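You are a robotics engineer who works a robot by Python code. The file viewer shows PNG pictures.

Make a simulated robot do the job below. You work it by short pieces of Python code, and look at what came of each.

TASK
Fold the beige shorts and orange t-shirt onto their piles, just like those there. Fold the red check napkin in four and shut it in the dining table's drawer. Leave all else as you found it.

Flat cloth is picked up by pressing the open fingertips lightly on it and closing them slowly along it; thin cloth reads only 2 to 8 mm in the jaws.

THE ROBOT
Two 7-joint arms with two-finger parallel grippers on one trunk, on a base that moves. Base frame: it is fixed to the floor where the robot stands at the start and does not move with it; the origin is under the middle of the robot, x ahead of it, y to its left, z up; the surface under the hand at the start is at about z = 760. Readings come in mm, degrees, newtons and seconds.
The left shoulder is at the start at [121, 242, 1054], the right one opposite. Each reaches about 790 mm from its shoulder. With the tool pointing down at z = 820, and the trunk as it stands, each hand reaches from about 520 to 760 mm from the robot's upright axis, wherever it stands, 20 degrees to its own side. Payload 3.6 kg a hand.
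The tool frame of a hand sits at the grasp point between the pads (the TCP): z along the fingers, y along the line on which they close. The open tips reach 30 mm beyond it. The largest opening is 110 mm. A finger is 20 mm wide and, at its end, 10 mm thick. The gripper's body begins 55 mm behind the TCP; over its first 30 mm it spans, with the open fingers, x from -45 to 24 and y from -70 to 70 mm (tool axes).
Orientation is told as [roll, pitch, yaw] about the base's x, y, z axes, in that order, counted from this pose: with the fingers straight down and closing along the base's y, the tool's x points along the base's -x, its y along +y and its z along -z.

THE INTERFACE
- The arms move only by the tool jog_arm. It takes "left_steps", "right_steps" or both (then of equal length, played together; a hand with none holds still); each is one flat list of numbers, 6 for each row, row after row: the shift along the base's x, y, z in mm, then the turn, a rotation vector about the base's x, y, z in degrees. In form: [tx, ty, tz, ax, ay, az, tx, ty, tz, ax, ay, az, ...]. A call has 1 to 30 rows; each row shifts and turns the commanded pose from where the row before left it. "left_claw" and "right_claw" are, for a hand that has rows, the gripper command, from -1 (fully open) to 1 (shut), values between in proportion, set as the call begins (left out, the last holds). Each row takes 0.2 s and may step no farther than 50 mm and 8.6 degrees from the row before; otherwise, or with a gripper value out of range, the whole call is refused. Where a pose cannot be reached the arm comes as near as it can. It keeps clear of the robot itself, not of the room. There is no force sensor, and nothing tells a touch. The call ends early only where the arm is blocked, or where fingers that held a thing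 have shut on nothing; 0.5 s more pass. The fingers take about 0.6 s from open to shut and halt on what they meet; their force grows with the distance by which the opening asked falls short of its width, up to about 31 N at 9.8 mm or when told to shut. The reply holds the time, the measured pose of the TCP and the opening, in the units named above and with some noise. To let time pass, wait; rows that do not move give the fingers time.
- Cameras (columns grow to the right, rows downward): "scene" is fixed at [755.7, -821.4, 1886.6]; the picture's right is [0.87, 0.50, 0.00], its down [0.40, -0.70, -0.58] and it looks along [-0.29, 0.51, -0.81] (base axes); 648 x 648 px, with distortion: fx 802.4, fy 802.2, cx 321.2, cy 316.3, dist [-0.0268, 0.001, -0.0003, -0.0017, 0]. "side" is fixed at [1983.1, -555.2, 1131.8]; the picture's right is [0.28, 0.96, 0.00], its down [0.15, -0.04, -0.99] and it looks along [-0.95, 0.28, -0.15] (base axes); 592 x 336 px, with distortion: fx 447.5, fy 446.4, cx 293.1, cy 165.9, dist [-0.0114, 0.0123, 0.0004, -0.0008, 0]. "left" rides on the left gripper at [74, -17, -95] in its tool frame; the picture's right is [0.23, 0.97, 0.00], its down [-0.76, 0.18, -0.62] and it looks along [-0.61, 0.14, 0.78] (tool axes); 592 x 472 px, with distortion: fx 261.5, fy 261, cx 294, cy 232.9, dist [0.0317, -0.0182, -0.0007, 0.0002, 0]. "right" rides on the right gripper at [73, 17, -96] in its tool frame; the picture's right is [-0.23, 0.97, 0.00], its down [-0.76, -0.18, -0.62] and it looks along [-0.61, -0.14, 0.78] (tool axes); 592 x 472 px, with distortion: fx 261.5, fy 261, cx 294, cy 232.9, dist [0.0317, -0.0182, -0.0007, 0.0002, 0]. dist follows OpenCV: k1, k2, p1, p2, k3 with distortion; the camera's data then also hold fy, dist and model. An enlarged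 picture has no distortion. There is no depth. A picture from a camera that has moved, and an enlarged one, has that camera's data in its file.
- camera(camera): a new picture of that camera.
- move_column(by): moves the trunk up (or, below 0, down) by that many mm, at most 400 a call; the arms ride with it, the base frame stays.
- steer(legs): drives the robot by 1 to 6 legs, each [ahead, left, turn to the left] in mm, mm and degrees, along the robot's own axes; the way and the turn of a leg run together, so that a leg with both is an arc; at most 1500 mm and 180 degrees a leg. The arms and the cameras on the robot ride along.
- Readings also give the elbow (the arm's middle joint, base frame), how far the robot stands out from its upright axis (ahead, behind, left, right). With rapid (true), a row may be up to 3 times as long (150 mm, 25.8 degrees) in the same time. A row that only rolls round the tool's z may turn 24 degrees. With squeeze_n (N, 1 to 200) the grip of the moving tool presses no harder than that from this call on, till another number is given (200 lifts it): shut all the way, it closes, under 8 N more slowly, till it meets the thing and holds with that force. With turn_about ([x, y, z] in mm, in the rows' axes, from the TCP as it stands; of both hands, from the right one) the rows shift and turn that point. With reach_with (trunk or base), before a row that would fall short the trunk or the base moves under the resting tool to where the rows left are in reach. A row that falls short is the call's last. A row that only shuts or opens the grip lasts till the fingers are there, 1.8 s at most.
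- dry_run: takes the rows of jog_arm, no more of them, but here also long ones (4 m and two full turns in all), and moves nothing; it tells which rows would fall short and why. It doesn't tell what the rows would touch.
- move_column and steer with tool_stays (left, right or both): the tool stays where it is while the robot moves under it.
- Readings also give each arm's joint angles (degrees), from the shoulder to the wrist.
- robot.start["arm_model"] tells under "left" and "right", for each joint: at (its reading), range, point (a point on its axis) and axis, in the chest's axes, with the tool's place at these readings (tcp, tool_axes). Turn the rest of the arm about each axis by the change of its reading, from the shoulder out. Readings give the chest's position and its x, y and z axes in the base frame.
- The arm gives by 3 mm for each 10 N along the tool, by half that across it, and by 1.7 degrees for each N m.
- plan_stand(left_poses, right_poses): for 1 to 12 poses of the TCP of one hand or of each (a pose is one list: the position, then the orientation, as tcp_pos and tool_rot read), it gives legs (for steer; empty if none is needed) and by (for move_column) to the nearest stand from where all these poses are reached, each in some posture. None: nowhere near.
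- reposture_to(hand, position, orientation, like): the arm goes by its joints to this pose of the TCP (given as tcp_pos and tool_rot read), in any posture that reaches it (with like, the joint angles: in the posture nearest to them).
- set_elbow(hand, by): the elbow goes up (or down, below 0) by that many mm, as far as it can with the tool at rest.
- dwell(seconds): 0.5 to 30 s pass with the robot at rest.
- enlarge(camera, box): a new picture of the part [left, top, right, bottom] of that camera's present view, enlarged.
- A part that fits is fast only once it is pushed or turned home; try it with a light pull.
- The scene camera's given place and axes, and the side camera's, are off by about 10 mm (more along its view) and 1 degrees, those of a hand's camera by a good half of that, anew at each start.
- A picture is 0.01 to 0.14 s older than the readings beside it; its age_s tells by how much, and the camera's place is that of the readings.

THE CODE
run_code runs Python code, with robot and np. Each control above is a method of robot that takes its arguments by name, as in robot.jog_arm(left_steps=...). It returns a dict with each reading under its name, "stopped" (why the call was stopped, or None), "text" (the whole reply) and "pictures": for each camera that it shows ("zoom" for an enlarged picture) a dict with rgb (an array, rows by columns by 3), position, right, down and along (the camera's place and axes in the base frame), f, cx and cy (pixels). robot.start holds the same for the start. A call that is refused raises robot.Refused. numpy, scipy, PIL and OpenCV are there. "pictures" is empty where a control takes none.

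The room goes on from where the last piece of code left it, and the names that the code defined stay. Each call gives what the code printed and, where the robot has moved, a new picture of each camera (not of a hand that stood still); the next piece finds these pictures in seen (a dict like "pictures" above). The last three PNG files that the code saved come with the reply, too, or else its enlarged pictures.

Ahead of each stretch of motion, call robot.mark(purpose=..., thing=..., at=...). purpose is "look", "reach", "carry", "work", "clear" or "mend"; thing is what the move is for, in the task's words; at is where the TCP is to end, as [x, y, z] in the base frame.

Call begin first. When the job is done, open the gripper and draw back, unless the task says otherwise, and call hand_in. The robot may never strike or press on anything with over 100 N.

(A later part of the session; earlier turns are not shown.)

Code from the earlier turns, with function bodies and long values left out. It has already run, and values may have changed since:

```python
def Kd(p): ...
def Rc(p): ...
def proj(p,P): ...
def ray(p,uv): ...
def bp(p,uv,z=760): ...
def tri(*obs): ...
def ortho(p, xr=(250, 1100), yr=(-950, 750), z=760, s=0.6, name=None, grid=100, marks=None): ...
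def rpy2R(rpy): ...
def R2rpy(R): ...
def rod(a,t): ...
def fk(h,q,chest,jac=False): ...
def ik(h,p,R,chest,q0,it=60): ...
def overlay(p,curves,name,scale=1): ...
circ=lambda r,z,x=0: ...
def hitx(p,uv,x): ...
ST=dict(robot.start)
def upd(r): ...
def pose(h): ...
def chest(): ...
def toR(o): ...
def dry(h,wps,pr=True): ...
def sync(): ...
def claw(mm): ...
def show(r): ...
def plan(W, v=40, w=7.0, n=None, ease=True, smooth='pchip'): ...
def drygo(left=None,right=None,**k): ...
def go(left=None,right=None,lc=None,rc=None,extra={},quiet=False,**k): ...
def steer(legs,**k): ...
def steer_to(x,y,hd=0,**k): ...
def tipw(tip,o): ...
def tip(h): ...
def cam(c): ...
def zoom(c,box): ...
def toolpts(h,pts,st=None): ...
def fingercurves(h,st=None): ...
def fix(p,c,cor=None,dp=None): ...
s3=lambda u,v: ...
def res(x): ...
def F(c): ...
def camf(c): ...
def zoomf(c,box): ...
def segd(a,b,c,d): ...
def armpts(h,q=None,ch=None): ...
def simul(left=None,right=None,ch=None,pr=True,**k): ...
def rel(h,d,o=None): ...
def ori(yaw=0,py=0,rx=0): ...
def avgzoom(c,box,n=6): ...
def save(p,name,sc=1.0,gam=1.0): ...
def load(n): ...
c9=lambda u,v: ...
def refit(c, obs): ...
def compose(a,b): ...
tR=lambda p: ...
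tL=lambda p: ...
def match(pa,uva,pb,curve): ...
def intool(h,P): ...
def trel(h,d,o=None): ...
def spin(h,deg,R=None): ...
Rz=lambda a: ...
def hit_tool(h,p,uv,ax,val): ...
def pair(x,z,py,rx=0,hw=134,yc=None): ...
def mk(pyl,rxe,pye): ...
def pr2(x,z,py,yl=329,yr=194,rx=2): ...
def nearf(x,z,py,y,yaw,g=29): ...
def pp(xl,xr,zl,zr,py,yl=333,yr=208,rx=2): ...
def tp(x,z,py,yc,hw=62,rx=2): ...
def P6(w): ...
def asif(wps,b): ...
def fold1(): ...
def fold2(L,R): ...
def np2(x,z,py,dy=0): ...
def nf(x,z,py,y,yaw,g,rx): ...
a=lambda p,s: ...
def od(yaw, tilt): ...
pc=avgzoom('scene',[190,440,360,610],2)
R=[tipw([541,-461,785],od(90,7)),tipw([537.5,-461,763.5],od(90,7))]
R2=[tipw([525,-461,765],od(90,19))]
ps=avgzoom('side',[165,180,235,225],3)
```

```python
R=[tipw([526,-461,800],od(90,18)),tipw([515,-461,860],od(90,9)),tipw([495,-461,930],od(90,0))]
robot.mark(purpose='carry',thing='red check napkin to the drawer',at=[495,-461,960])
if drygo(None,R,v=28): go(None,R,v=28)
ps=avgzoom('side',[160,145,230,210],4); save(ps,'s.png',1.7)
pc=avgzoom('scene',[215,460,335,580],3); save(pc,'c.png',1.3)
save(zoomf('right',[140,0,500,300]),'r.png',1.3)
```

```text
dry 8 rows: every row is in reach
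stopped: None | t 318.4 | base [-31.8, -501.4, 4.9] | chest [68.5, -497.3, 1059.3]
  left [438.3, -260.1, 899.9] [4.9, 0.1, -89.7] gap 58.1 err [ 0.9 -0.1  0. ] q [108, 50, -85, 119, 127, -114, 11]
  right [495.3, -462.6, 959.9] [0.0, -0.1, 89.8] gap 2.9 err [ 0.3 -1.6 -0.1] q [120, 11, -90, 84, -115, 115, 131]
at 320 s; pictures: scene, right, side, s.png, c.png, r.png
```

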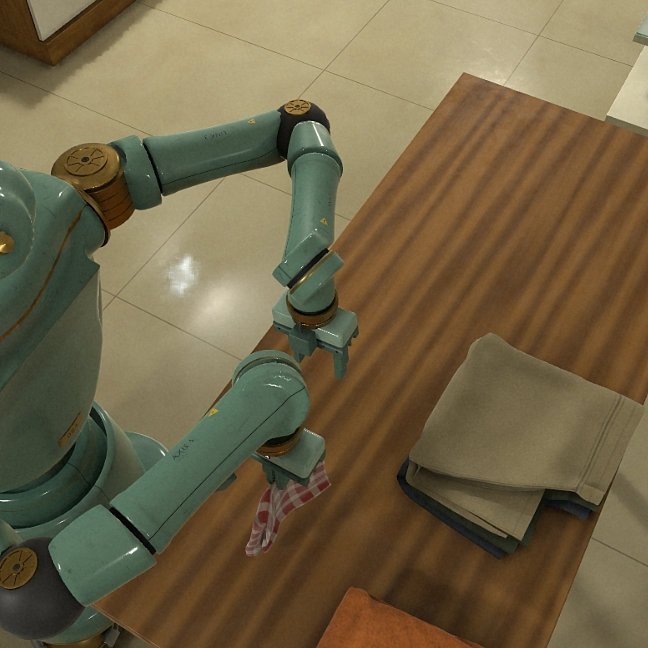

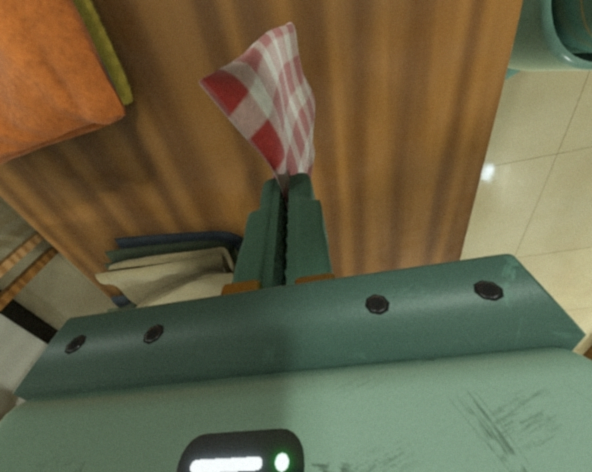

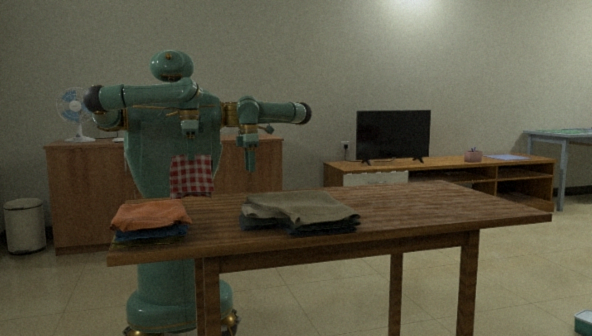

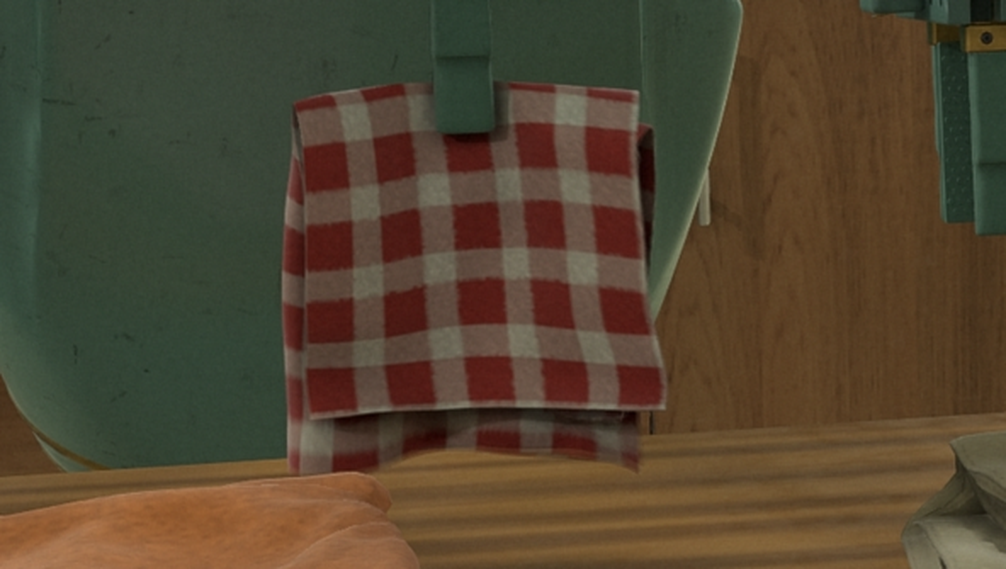

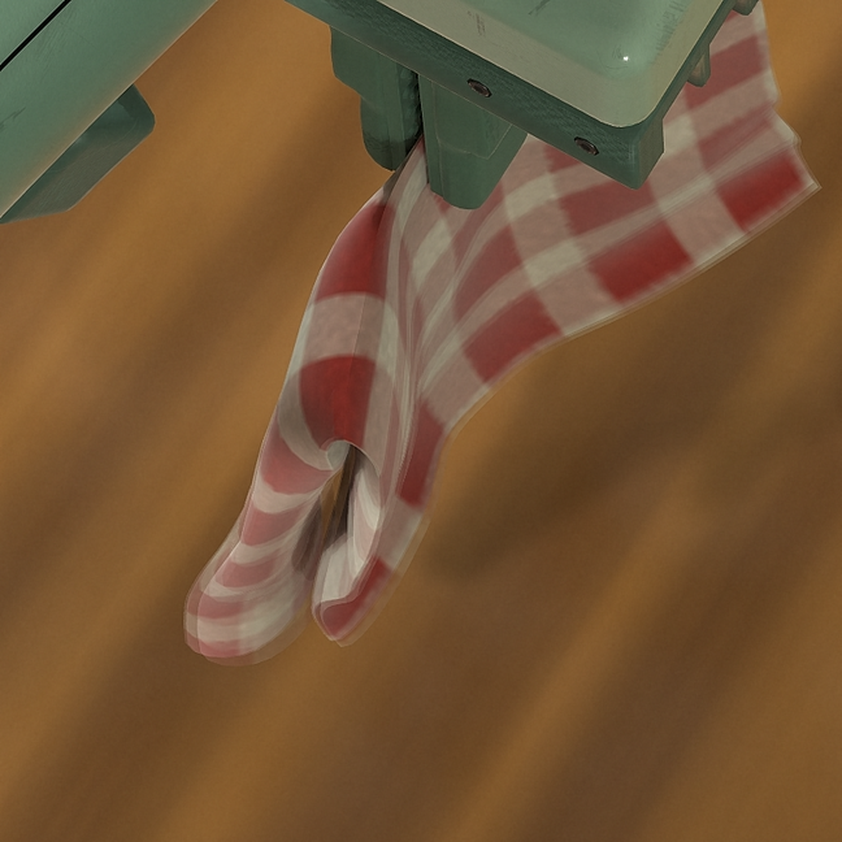

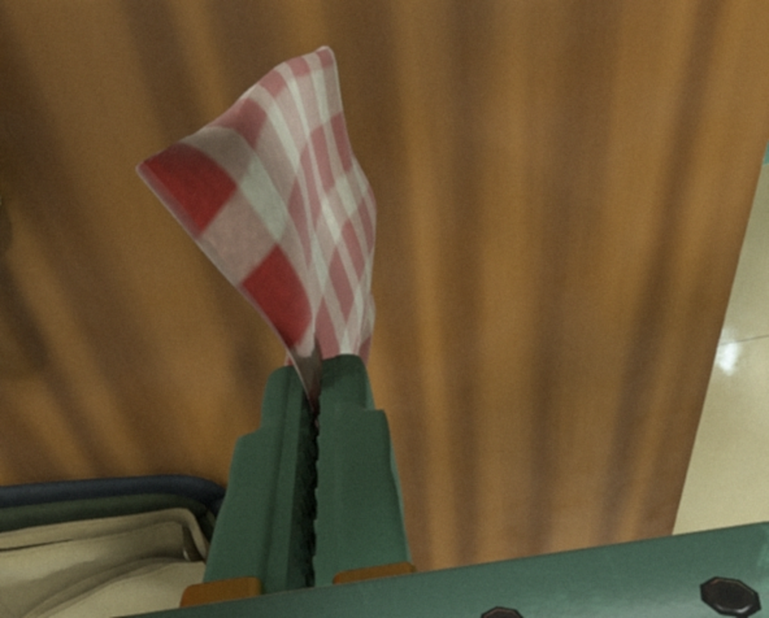

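```python
pc=camf('scene'); print('cabinet foot',bp(pc,np.array([[53,66],[0,47],[130,0]]),0).round())
ps=camf('side'); print('sideboard feet',bp(ps,np.array([[55,252],[130,249],[283,240]]),0).round())
print({k:v for k,v in ST.items() if 'stand' in k or 'out' in k or 'ahead' in k})
print(list(ST.keys()))
b=(-390,-90,0)
L=[tipw([330,-200,860],ori(-90,-25,0)),tipw([180,-60,780],ori(-90,-60,0)),tipw([170,-35,705],ori(-90,-80,0)),tipw([290,-35,690],ori(-90,-80,0)),tipw([60,-35,690],ori(-90,-80,0))]
for b in [(-390,-90,0),(-370,-130,0),(-350,-170,0)]:
    Lq=asif(L[1:],b); print(b); drygo(Lq,None)
    q=np.array(ST['left_joint angles'])
    o=simul(Lq,None,pr=False); print(min(a for a,_ in o),max(max(e) for _,e in o))
```

```text
cabinet foot [[-1342.   872.     0.]
 [-1596.   862.     0.]
 [-1354.  1354.     0.]]
sideboard feet [[-1614. -1359.     0.]
 [-1498.  -822.     0.]
 [-1320.   334.     0.]]
{'stands out': [590.0, 320.0, 530.0, 330.0], "left joints allow a turn about the tool's z of": [210.0, -190.0], "right joints allow a turn about the tool's z of": [60.0, -300.0]}
['stopped', 'text', 'time_s', 'left_tcp_pos', 'left_tool_rot', 'left_finger_gap', 'left_joint angles', 'left_elbow', 'right_tcp_pos', 'right_tool_rot', 'right_finger_gap', 'right_joint angles', 'right_elbow', 'trunk travel left (down, up)', 'robot x, y, heading', 'stands out', 'chest position', 'chest axes', 'pictures', 'arm_model', "left joints allow a turn about the tool's z of", "right joints allow a turn about the tool's z of", 'stopped in row 2 (left hand)']
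(-390, -90, 0)
dry 32 rows: every row is in reach
87 0
(-370, -130, 0)
dry 32 rows: every row is in reach
120 0
(-350, -170, 0)
dry 32 rows: every row is in reach
154 0
at 321 s; pictures: scene, side
```

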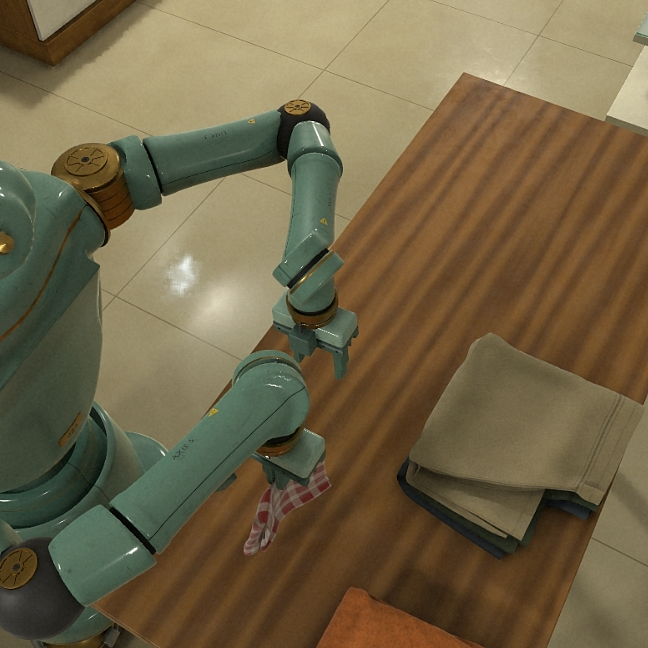

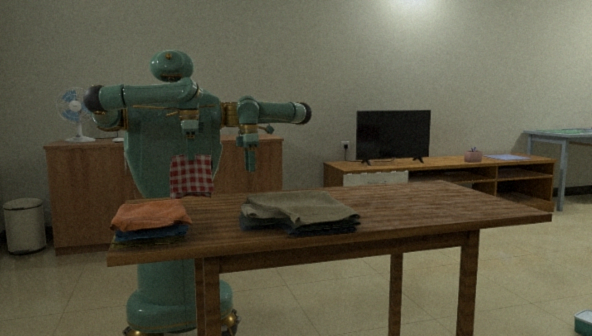

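```python
robot.mark(purpose='reach',thing="dining table's drawer handle",at=[140,-35,715])
steer_to(-370,-130,0)
print(tip('left'),tip('right'))
L=[tipw([140,20,800],ori(-90,-38,0)),tipw([170,-35,712],ori(-90,-75,0))]
R=[tipw([160,-200,930],ori(88,0,0)),tipw([160,-260,925],ori(90,0,0))]
simul(L,R)
if drygo(L,R): go(L,R,lc=46)
pl=camf('left'); save(pl,'l.png',1.8)
```

```text
stopped: None | t 324.6 | base [-359.5, -129.2, -0.1] | chest [-255.5, -128.7, 1059.4]
  left [132.5, 76.6, 899.6] [4.9, 0.2, -94.5] gap 58.1 err [0. 0. 0.] q [108, 50, -85, 119, 127, -114, 11]
  right [172.9, -129.0, 958.7] [0.1, -0.1, 85.1] gap 2.9 err [0. 0. 0.] q [120, 10, -90, 84, -115, 115, 131]
[135.06279451  76.50296315 869.70982322] [ 172.85230392 -128.94335917  928.70009139]
[(214, [0, 0]), (219, [0, 0]), (226, [0, 0]), (233, [0, 0]), (241, [0, 0]), (251, [0, 0]), (262, [0, 0]), (274, [0, 0]), (287, [0, 0]), (301, [0, 0]), (316, [0, 0]), (323, [0, 0])] [  72.   27. -114.  114.   11. -119.   61.] [ 121.   34.  -92.  102. -115.  114.  121.] elbows [ -6. 230. 879.] [  31. -518. 1122.]
dry 12 rows: every row is in reach
stopped: None | t 327.6 | base [-359.3, -129.3, -0.1] | chest [-256.0, -128.4, 1059.5]
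  left [140.1, -35.3, 720.2] [75.1, 0.0, -90.0] gap 46.1 err [-0.9 -0.3  0.4] q [72, 27, -114, 114, 12, -119, 61]
  right [159.5, -259.8, 955.8] [0.0, -0.2, 89.9] gap 2.9 err [-0.5  0.2  0.8] q [121, 34, -92, 103, -114, 114, 122]
at 328 s; pictures: scene, right, left, side, l.png
```

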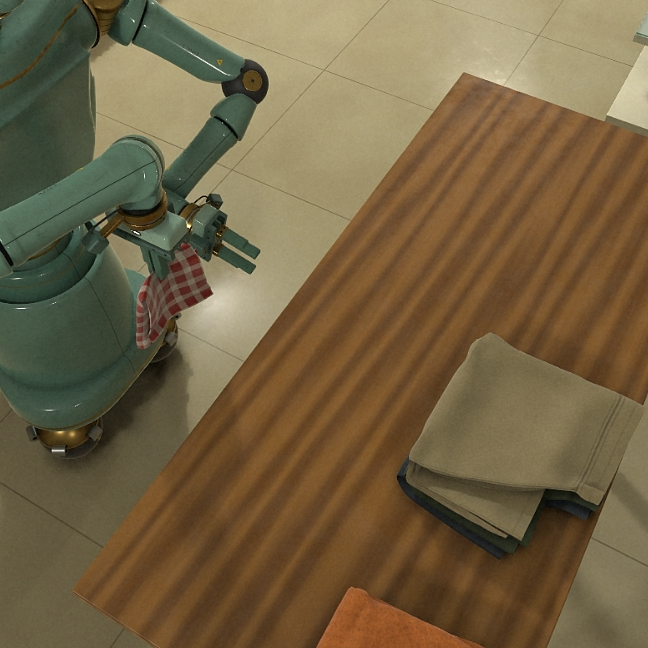

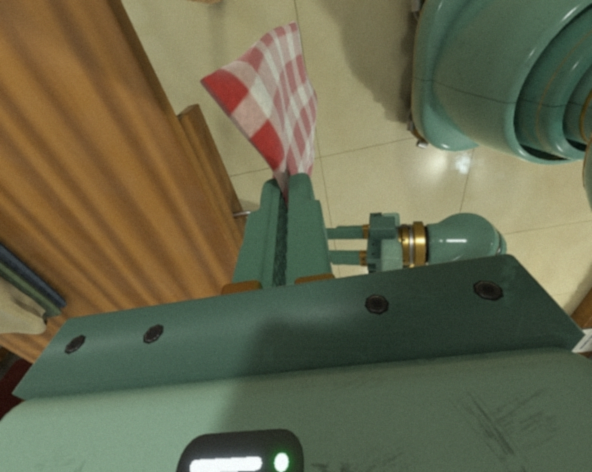

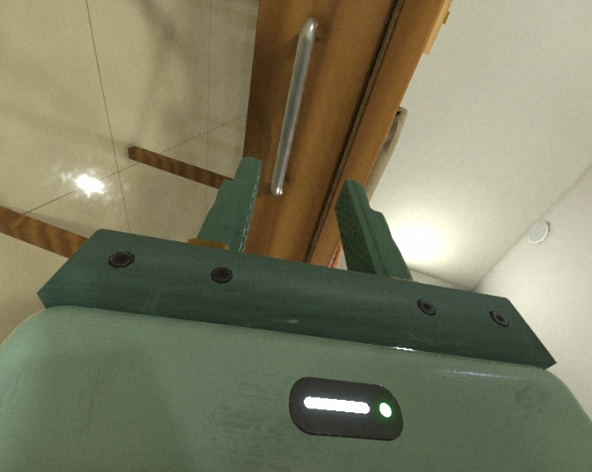

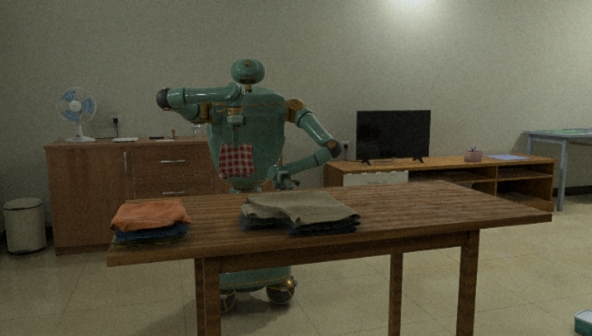

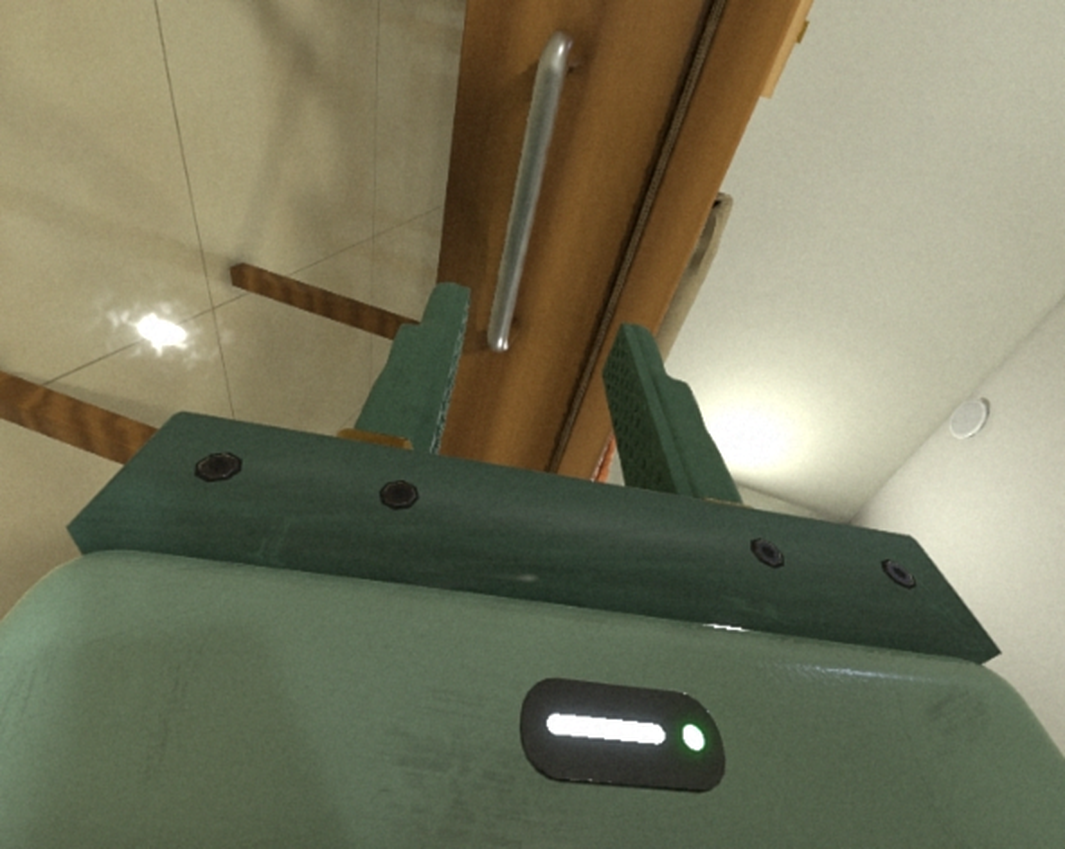

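```python
zl=zoomf('left',[200,0,460,230]); save(zl,'l.png',1.6)
zr=zoomf('right',[165,90,285,260]); save(zr,'r.png',1.6)
print(zl['rgb'].shape, zr['rgb'].shape)
```

```text
(476, 592, 3) (476, 592, 3)
at 328 s; pictures: l.png, r.png
```

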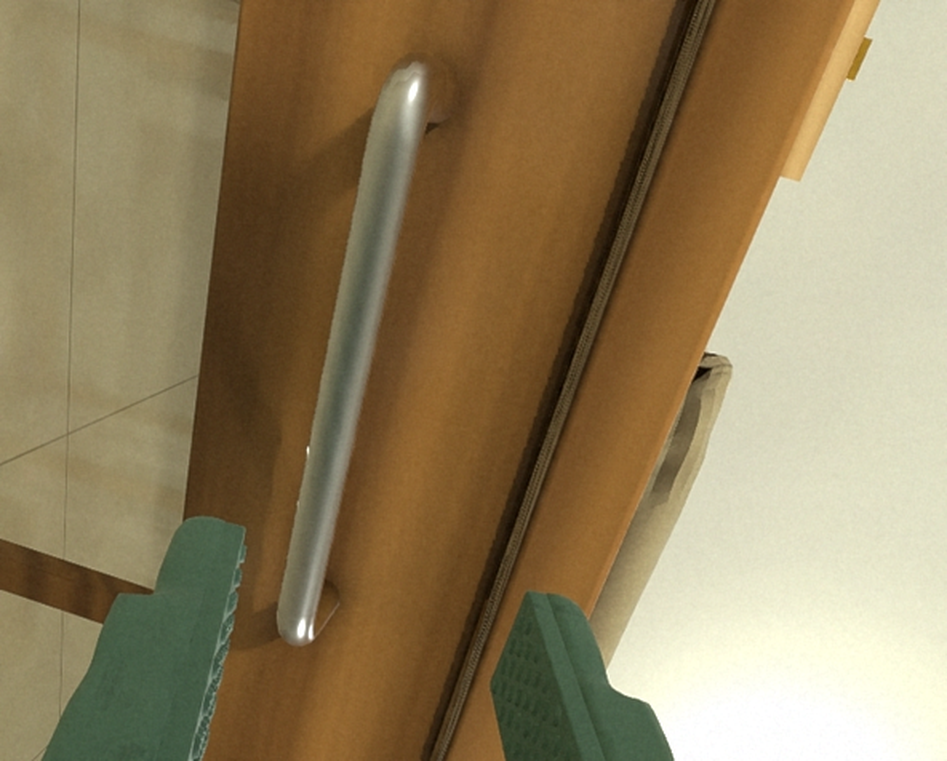

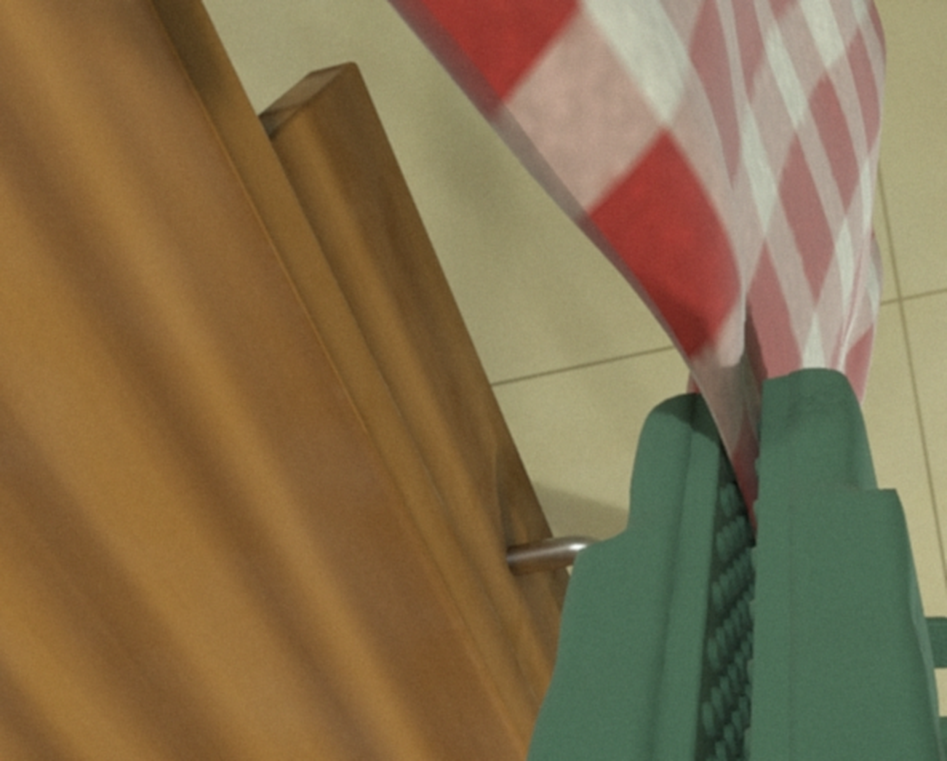

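```python
P=tri((zl,a([297,632],1.6)),(zr,a([595,552],1.6))); print('bar right end',P)
F_=tri((zl,a([325,597],1.6)),(zr,a([510,560],1.6))); print('post foot',F_)
def onx(p,uv,x):
    o=np.array(p['position']); r=ray(p,[uv])[0]; return (o+r*(x-o[0])/r[0]).round(1)
xb=P[0][0]; xf=F_[0][0]
print('bar ends',onx(zl,a([405,85],1.6),xb),onx(zl,a([297,632],1.6),xb),'bar edges',onx(zl,a([332,320],1.6),xb),onx(zl,a([380,328],1.6),xb))
print('front bottom',onx(zl,a([210,290],1.6),xf),'front top',onx(zl,a([583,310],1.6),xf),'table lower',onx(zl,a([608,315],1.6),291),'table top',onx(zl,a([706,340],1.6),291))
print('front right bottom',onx(zr,a([354,66],1.6),xf),'right top',onx(zr,a([272,136],1.6),xf))
```

```text
bar right end (array([266.12995816, -98.98187423, 683.48855467]), [2.7122161286598723, 2.7122161286599655])
post foot (array([ 299.09262022, -102.32617493,  683.20147438]), [2.459178148949972, 2.459178148950006])
bar ends [266.1  31.8 678.9] [ 266.1 -101.5  681.6] bar edges [266.1 -15.8 673.4] [266.1 -14.2 685.4]
front bottom [299.1 -25.  629.1] front top [299.1  -2.  730.2] table lower [ 2.910e+02 -3.000e-01  7.365e+02] table top [291.    0.9 761.3]
front right bottom [ 299.1 -266.1  635.4] right top [ 299.1 -266.5  713.4]
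at 328 s; pictures: none, as the robot has not moved
```

```python
oH=ori(-90,-80,0)
L=[tipw([225,-35,688],oH),tipw([285,-35,676.5],oH)]
if drygo(L+[tipw([45,-31,676.5],oH)],None,v=25):
    robot.mark(purpose='reach',thing="dining table's drawer handle",at=[255,-35,682])
    go(L,None,v=25)
zl=zoomf('left',[170,40,450,280]); save(zl,'l.png',1.5)
```

```text
dry 18 rows: every row is in reach
stopped: None | t 329.5 | base [-359.3, -129.3, -0.1] | chest [-255.9, -128.4, 1059.8]
  left [255.4, -34.6, 681.5] [80.0, 0.1, -89.8] gap 46.1 err [-0.1  0.4 -0.2] q [79, 18, -120, 86, 5, -97, 65]
  right [159.8, -259.5, 955.5] [0.0, -0.1, 89.9] gap 2.9 err [-0.2  0.5  0.5] q [121, 34, -92, 102, -114, 114, 122]
at 330 s; pictures: scene, left, side, l.png
```

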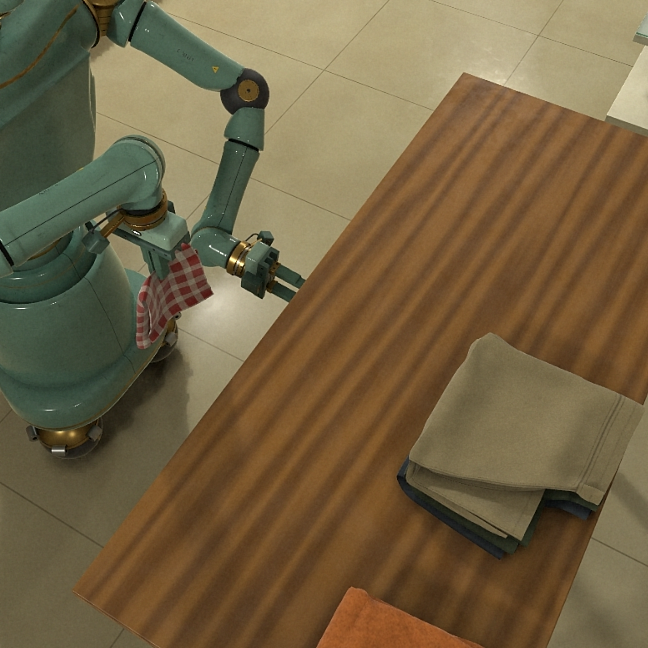

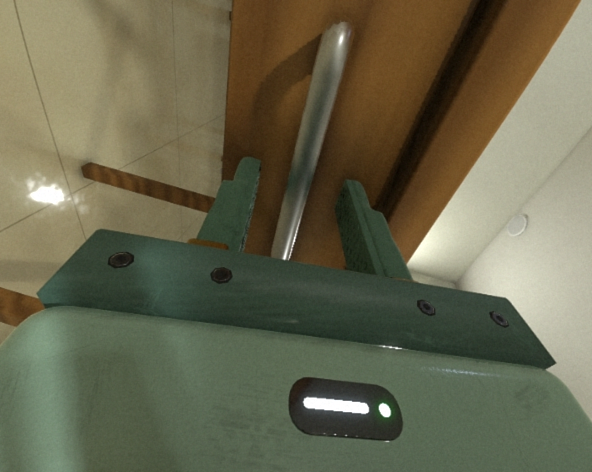

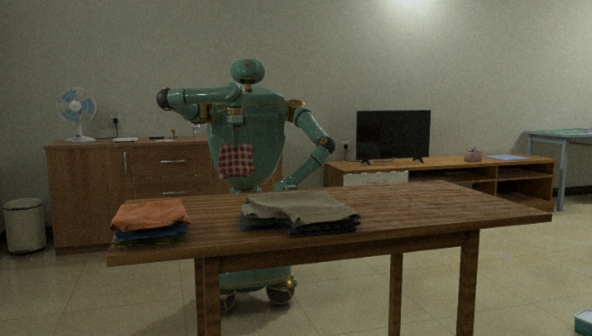

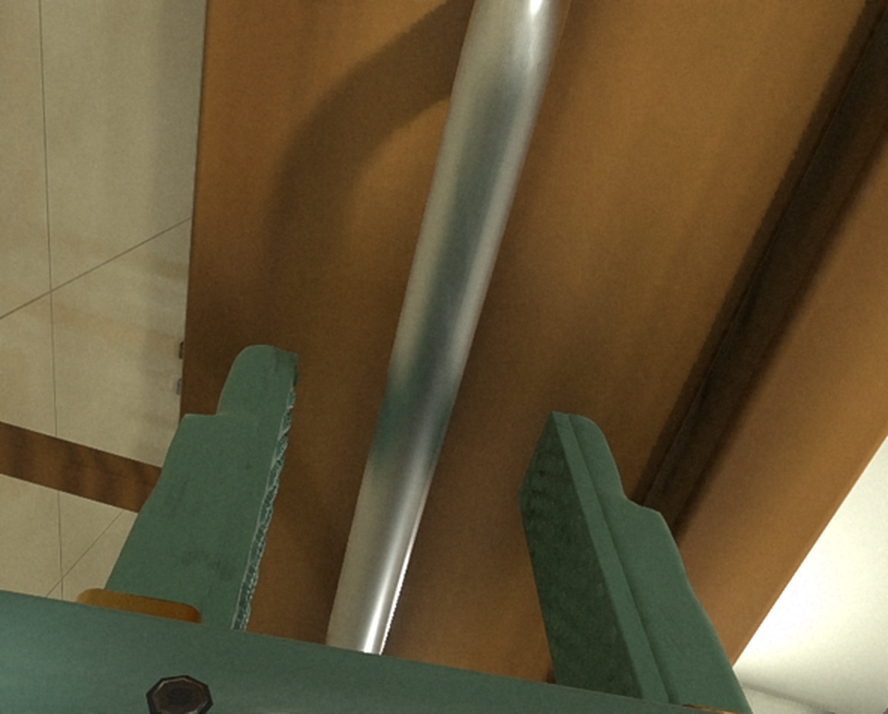

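```python
robot.mark(purpose='work',thing="dining table's drawer: pull open",at=[25,-31,682])
r=upd(robot.jog_arm(left_steps=[0]*6,left_claw=1,squeeze_n=200)); show(r)
go([rel('left',[-30,0.5,0])],None,n=4)
save(camf('left'),'l.png',1.5)
```

```text
stopped: None | t 330.3 | base [-359.3, -129.4, -0.1] | chest [-255.2, -128.2, 1059.6]
  left [254.3, -34.8, 679.4] [79.6, -0.3, -90.0] gap 11.8 err [-1.2  0.2 -2.3] q [78, 18, -120, 86, 5, -96, 65]
  right [160.2, -259.3, 955.5] [0.1, -0.1, 89.9] gap 2.9 err [0.2 0.7 0.5] q [121, 34, -92, 103, -114, 114, 122]
stopped: None | t 331.4 | base [-359.3, -129.4, -0.1] | chest [-254.8, -128.3, 1059.6]
  left [228.0, -34.2, 679.3] [79.6, -0.4, -89.9] gap 11.8 err [ 2.5  0.3 -2.4] q [76, 20, -118, 91, 4, -101, 65]
  right [160.5, -259.5, 955.0] [0.1, -0.1, 89.9] gap 2.9 err [0.5 0.5 0. ] q [121, 34, -92, 103, -114, 114, 122]
at 331 s; pictures: scene, left, side, l.png
```

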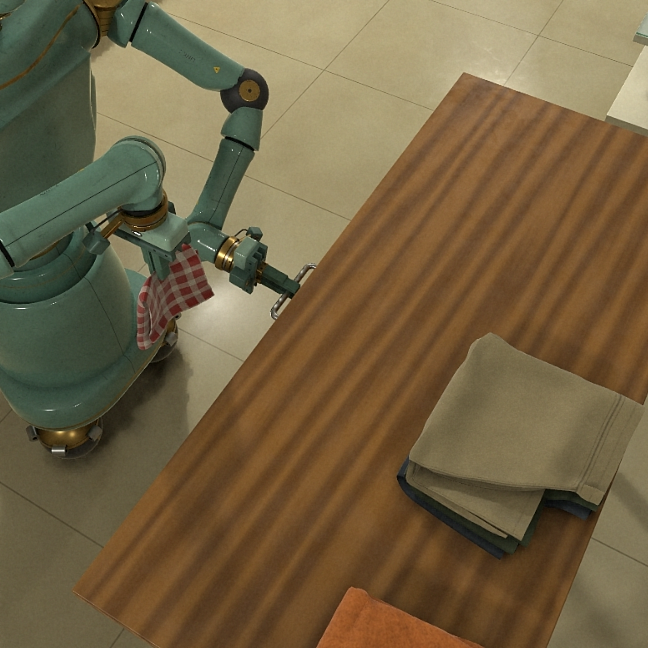

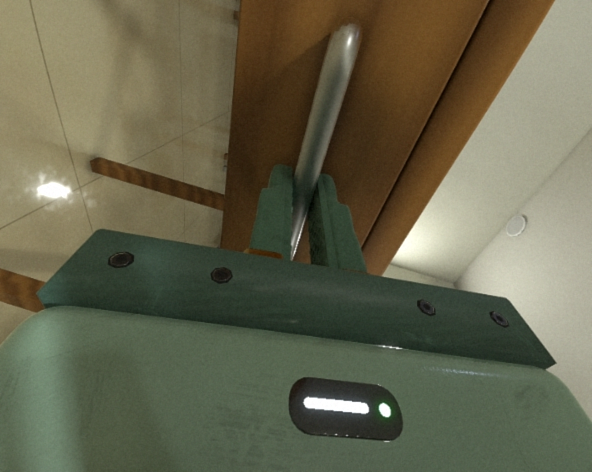

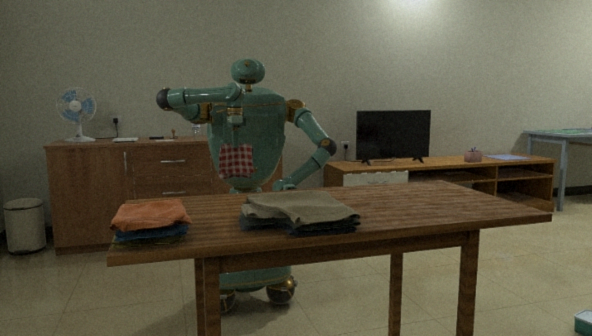

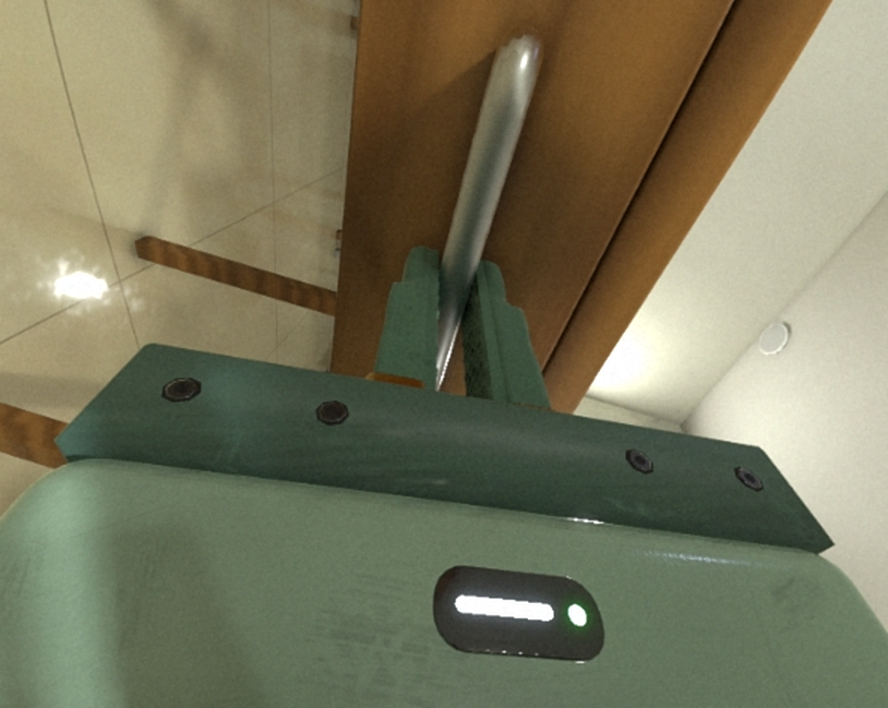

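```python
go([rel('left',[-20,0.3,-2.2]),rel('left',[-172,2.6,-2.2])],None,v=22)
pc=avgzoom('scene',[130,160,380,410],2); save(pc,'c.png',1.3)
save(camf('right'),'r.png',1.5)
```

```text
stopped: None | t 333.6 | base [-359.3, -129.3, -0.1] | chest [-255.4, -128.2, 1059.4]
  left [55.2, -30.8, 680.1] [80.1, -0.5, -89.3] gap 11.8 err [1.7 1.1 0.6] q [56, 26, -116, 112, -1, -132, 68]
  right [159.8, -259.4, 955.1] [0.1, -0.1, 89.9] gap 2.9 err [-0.2  0.6  0.1] q [121, 34, -92, 103, -114, 114, 122]
at 334 s; pictures: scene, left, side, c.png, r.png
```

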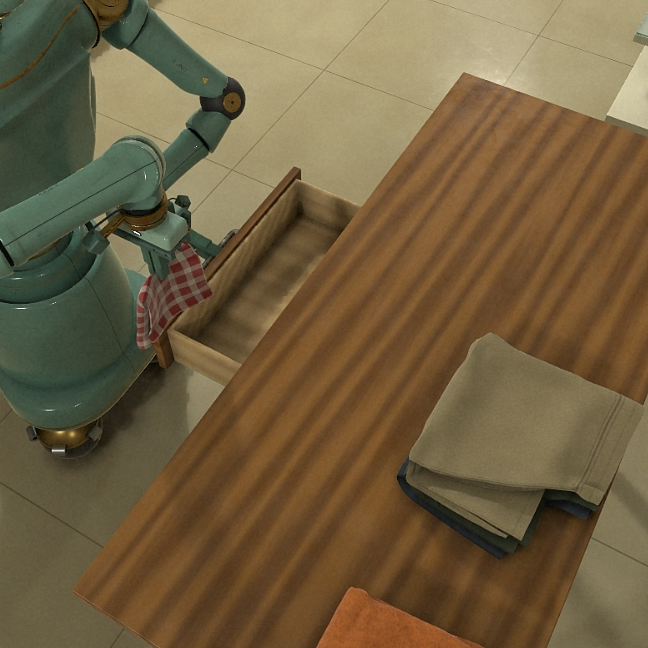

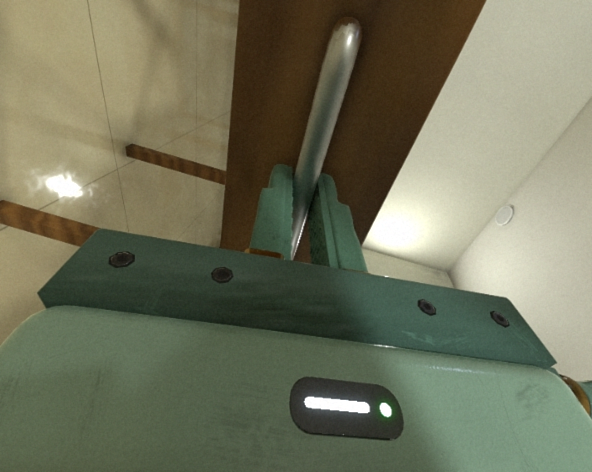

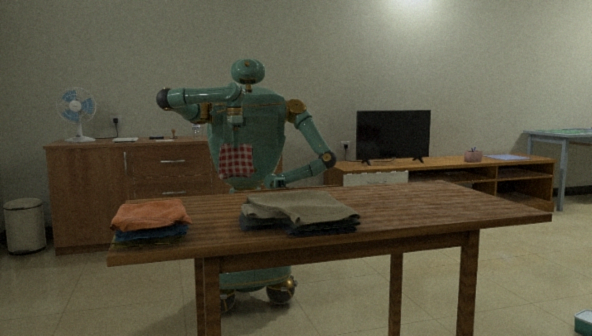

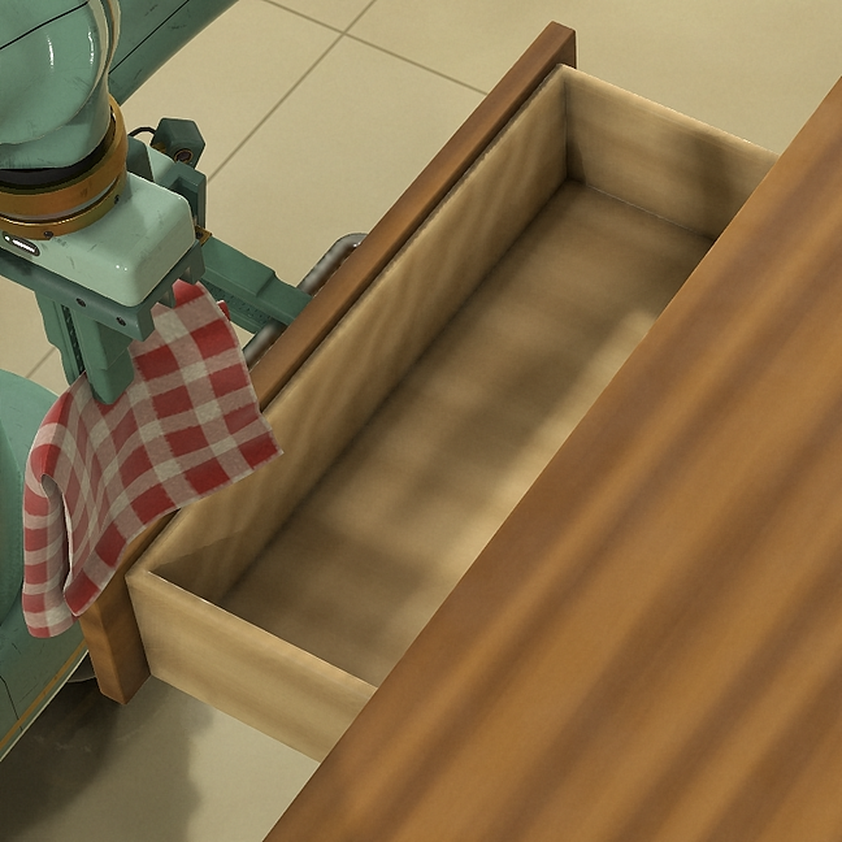

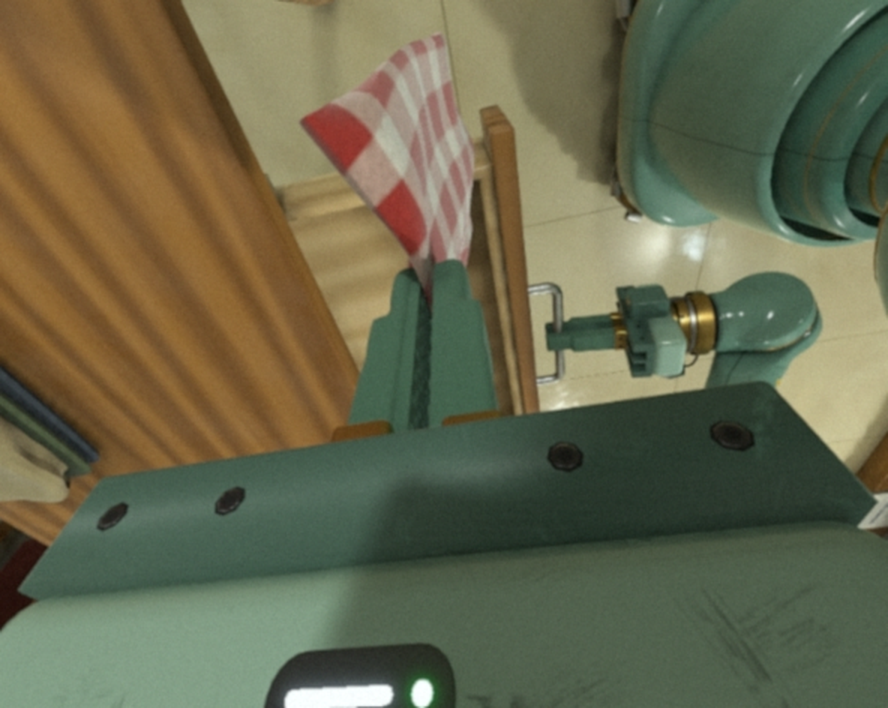

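```python
import inspect
ps=camf('scene'); save(ps,'s.png',1.5)
pr=camf('right'); save(pr,'r.png',1.5)
pl=camf('left'); save(pl,'l.png',1.5)
print(pose('right'),pose('left'))
```

```text
(array([ 159.8, -259.4,  955.1]), array([[-0.00174533, -0.99999696, -0.00174228],
       [-0.99999695,  0.00174228,  0.00174837],
       [-0.00174533,  0.00174533, -0.99999695]])) (array([ 55.2, -30.8, 680.1]), array([[-0.01221654,  0.17181124,  0.98505414],
       [ 0.9998873 ,  0.01069641,  0.01053485],
       [-0.00872654,  0.98507182, -0.17192255]]))
at 334 s; pictures: s.png, r.png, l.png
```

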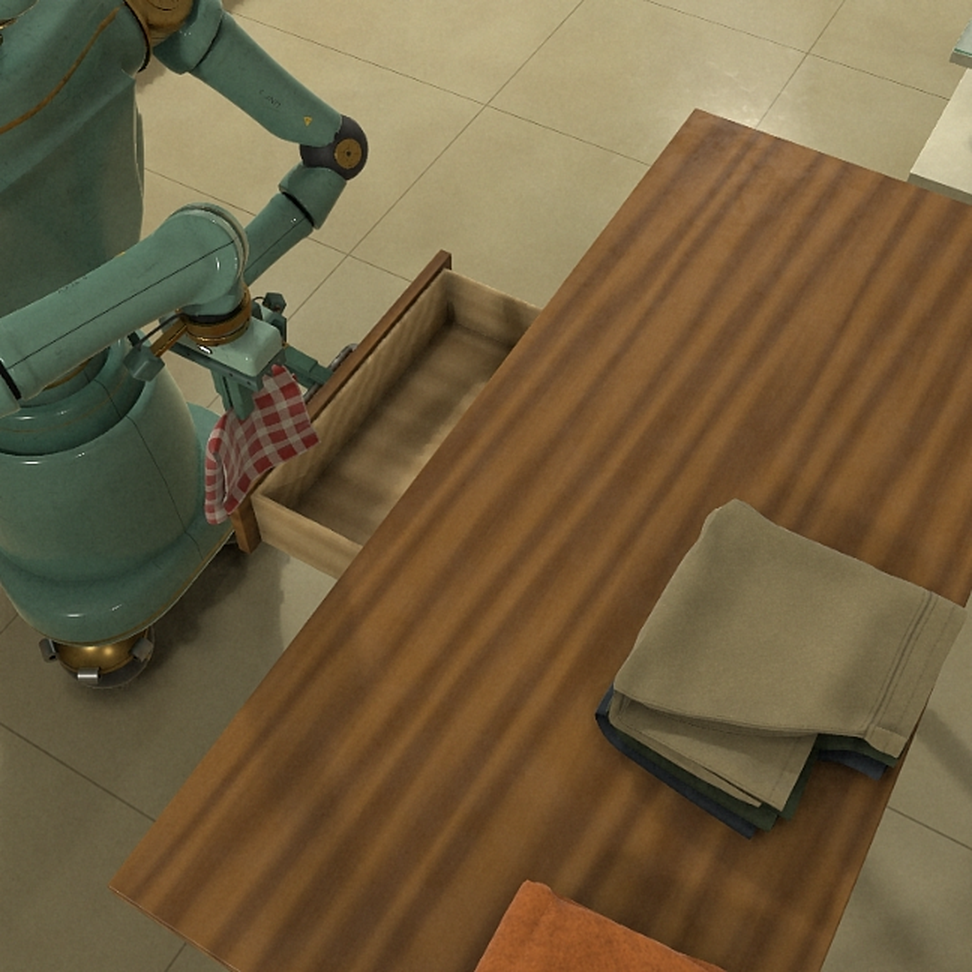

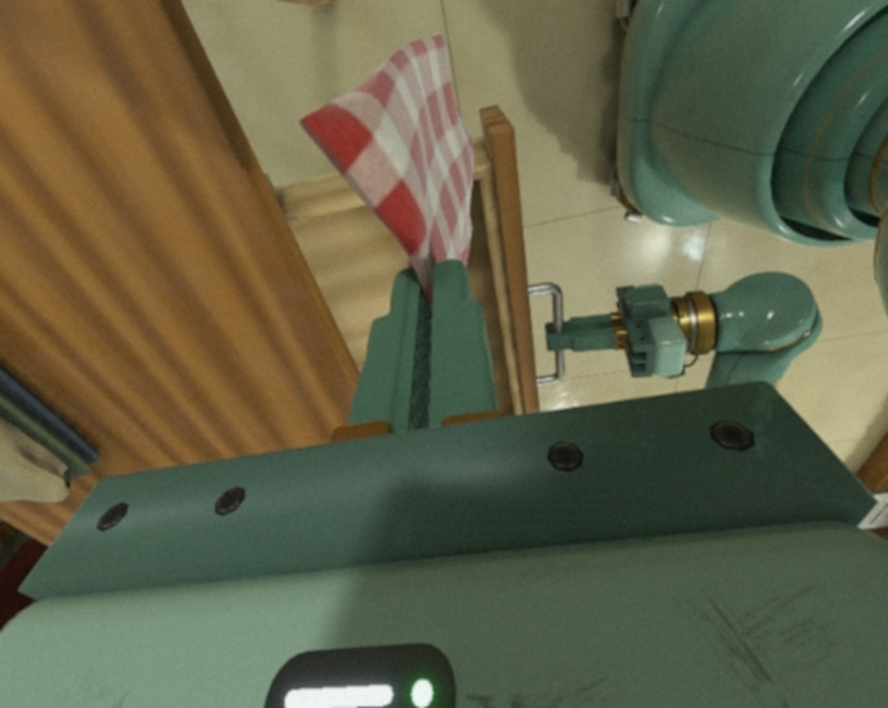

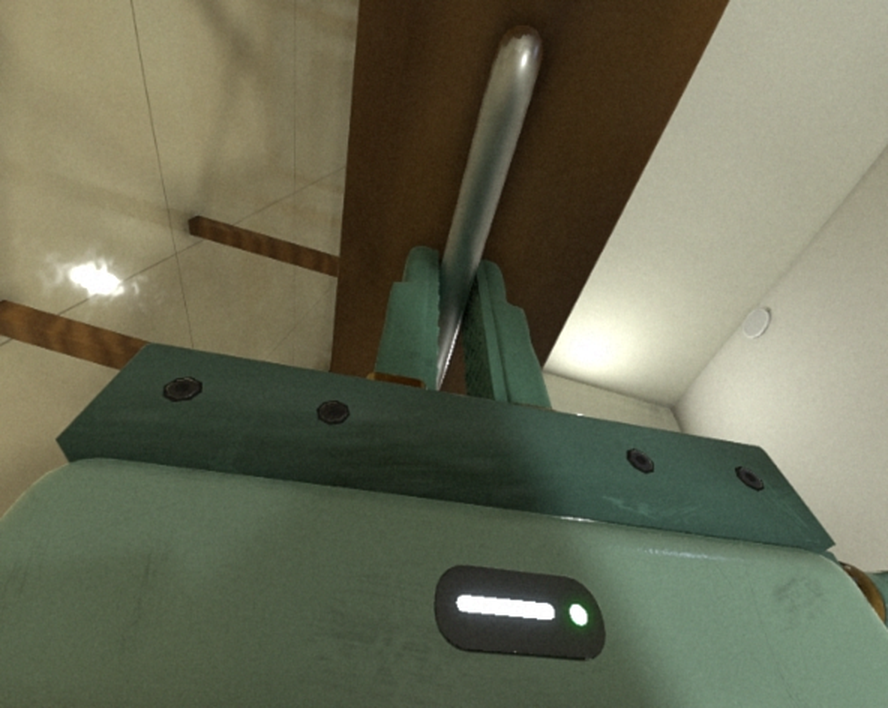

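```python
pc=avgzoom('scene',[130,160,380,410]); save(pc,'c.png',1.5,0.8)
print(pc['rgb'].shape)
prz=avgzoom('right',[150,40,400,290],4); save(prz,'rz.png',1.5,0.8); print(prz['rgb'].shape, prz['position'])
psd=avgzoom('side',[230,130,400,260],4); save(psd,'sd.png',1.5,0.8)
```

```text
(648, 648, 3)
(476, 592, 3) [ 141.10528785 -328.30236589 1049.56350382]
at 334 s; pictures: c.png, rz.png, sd.png
```

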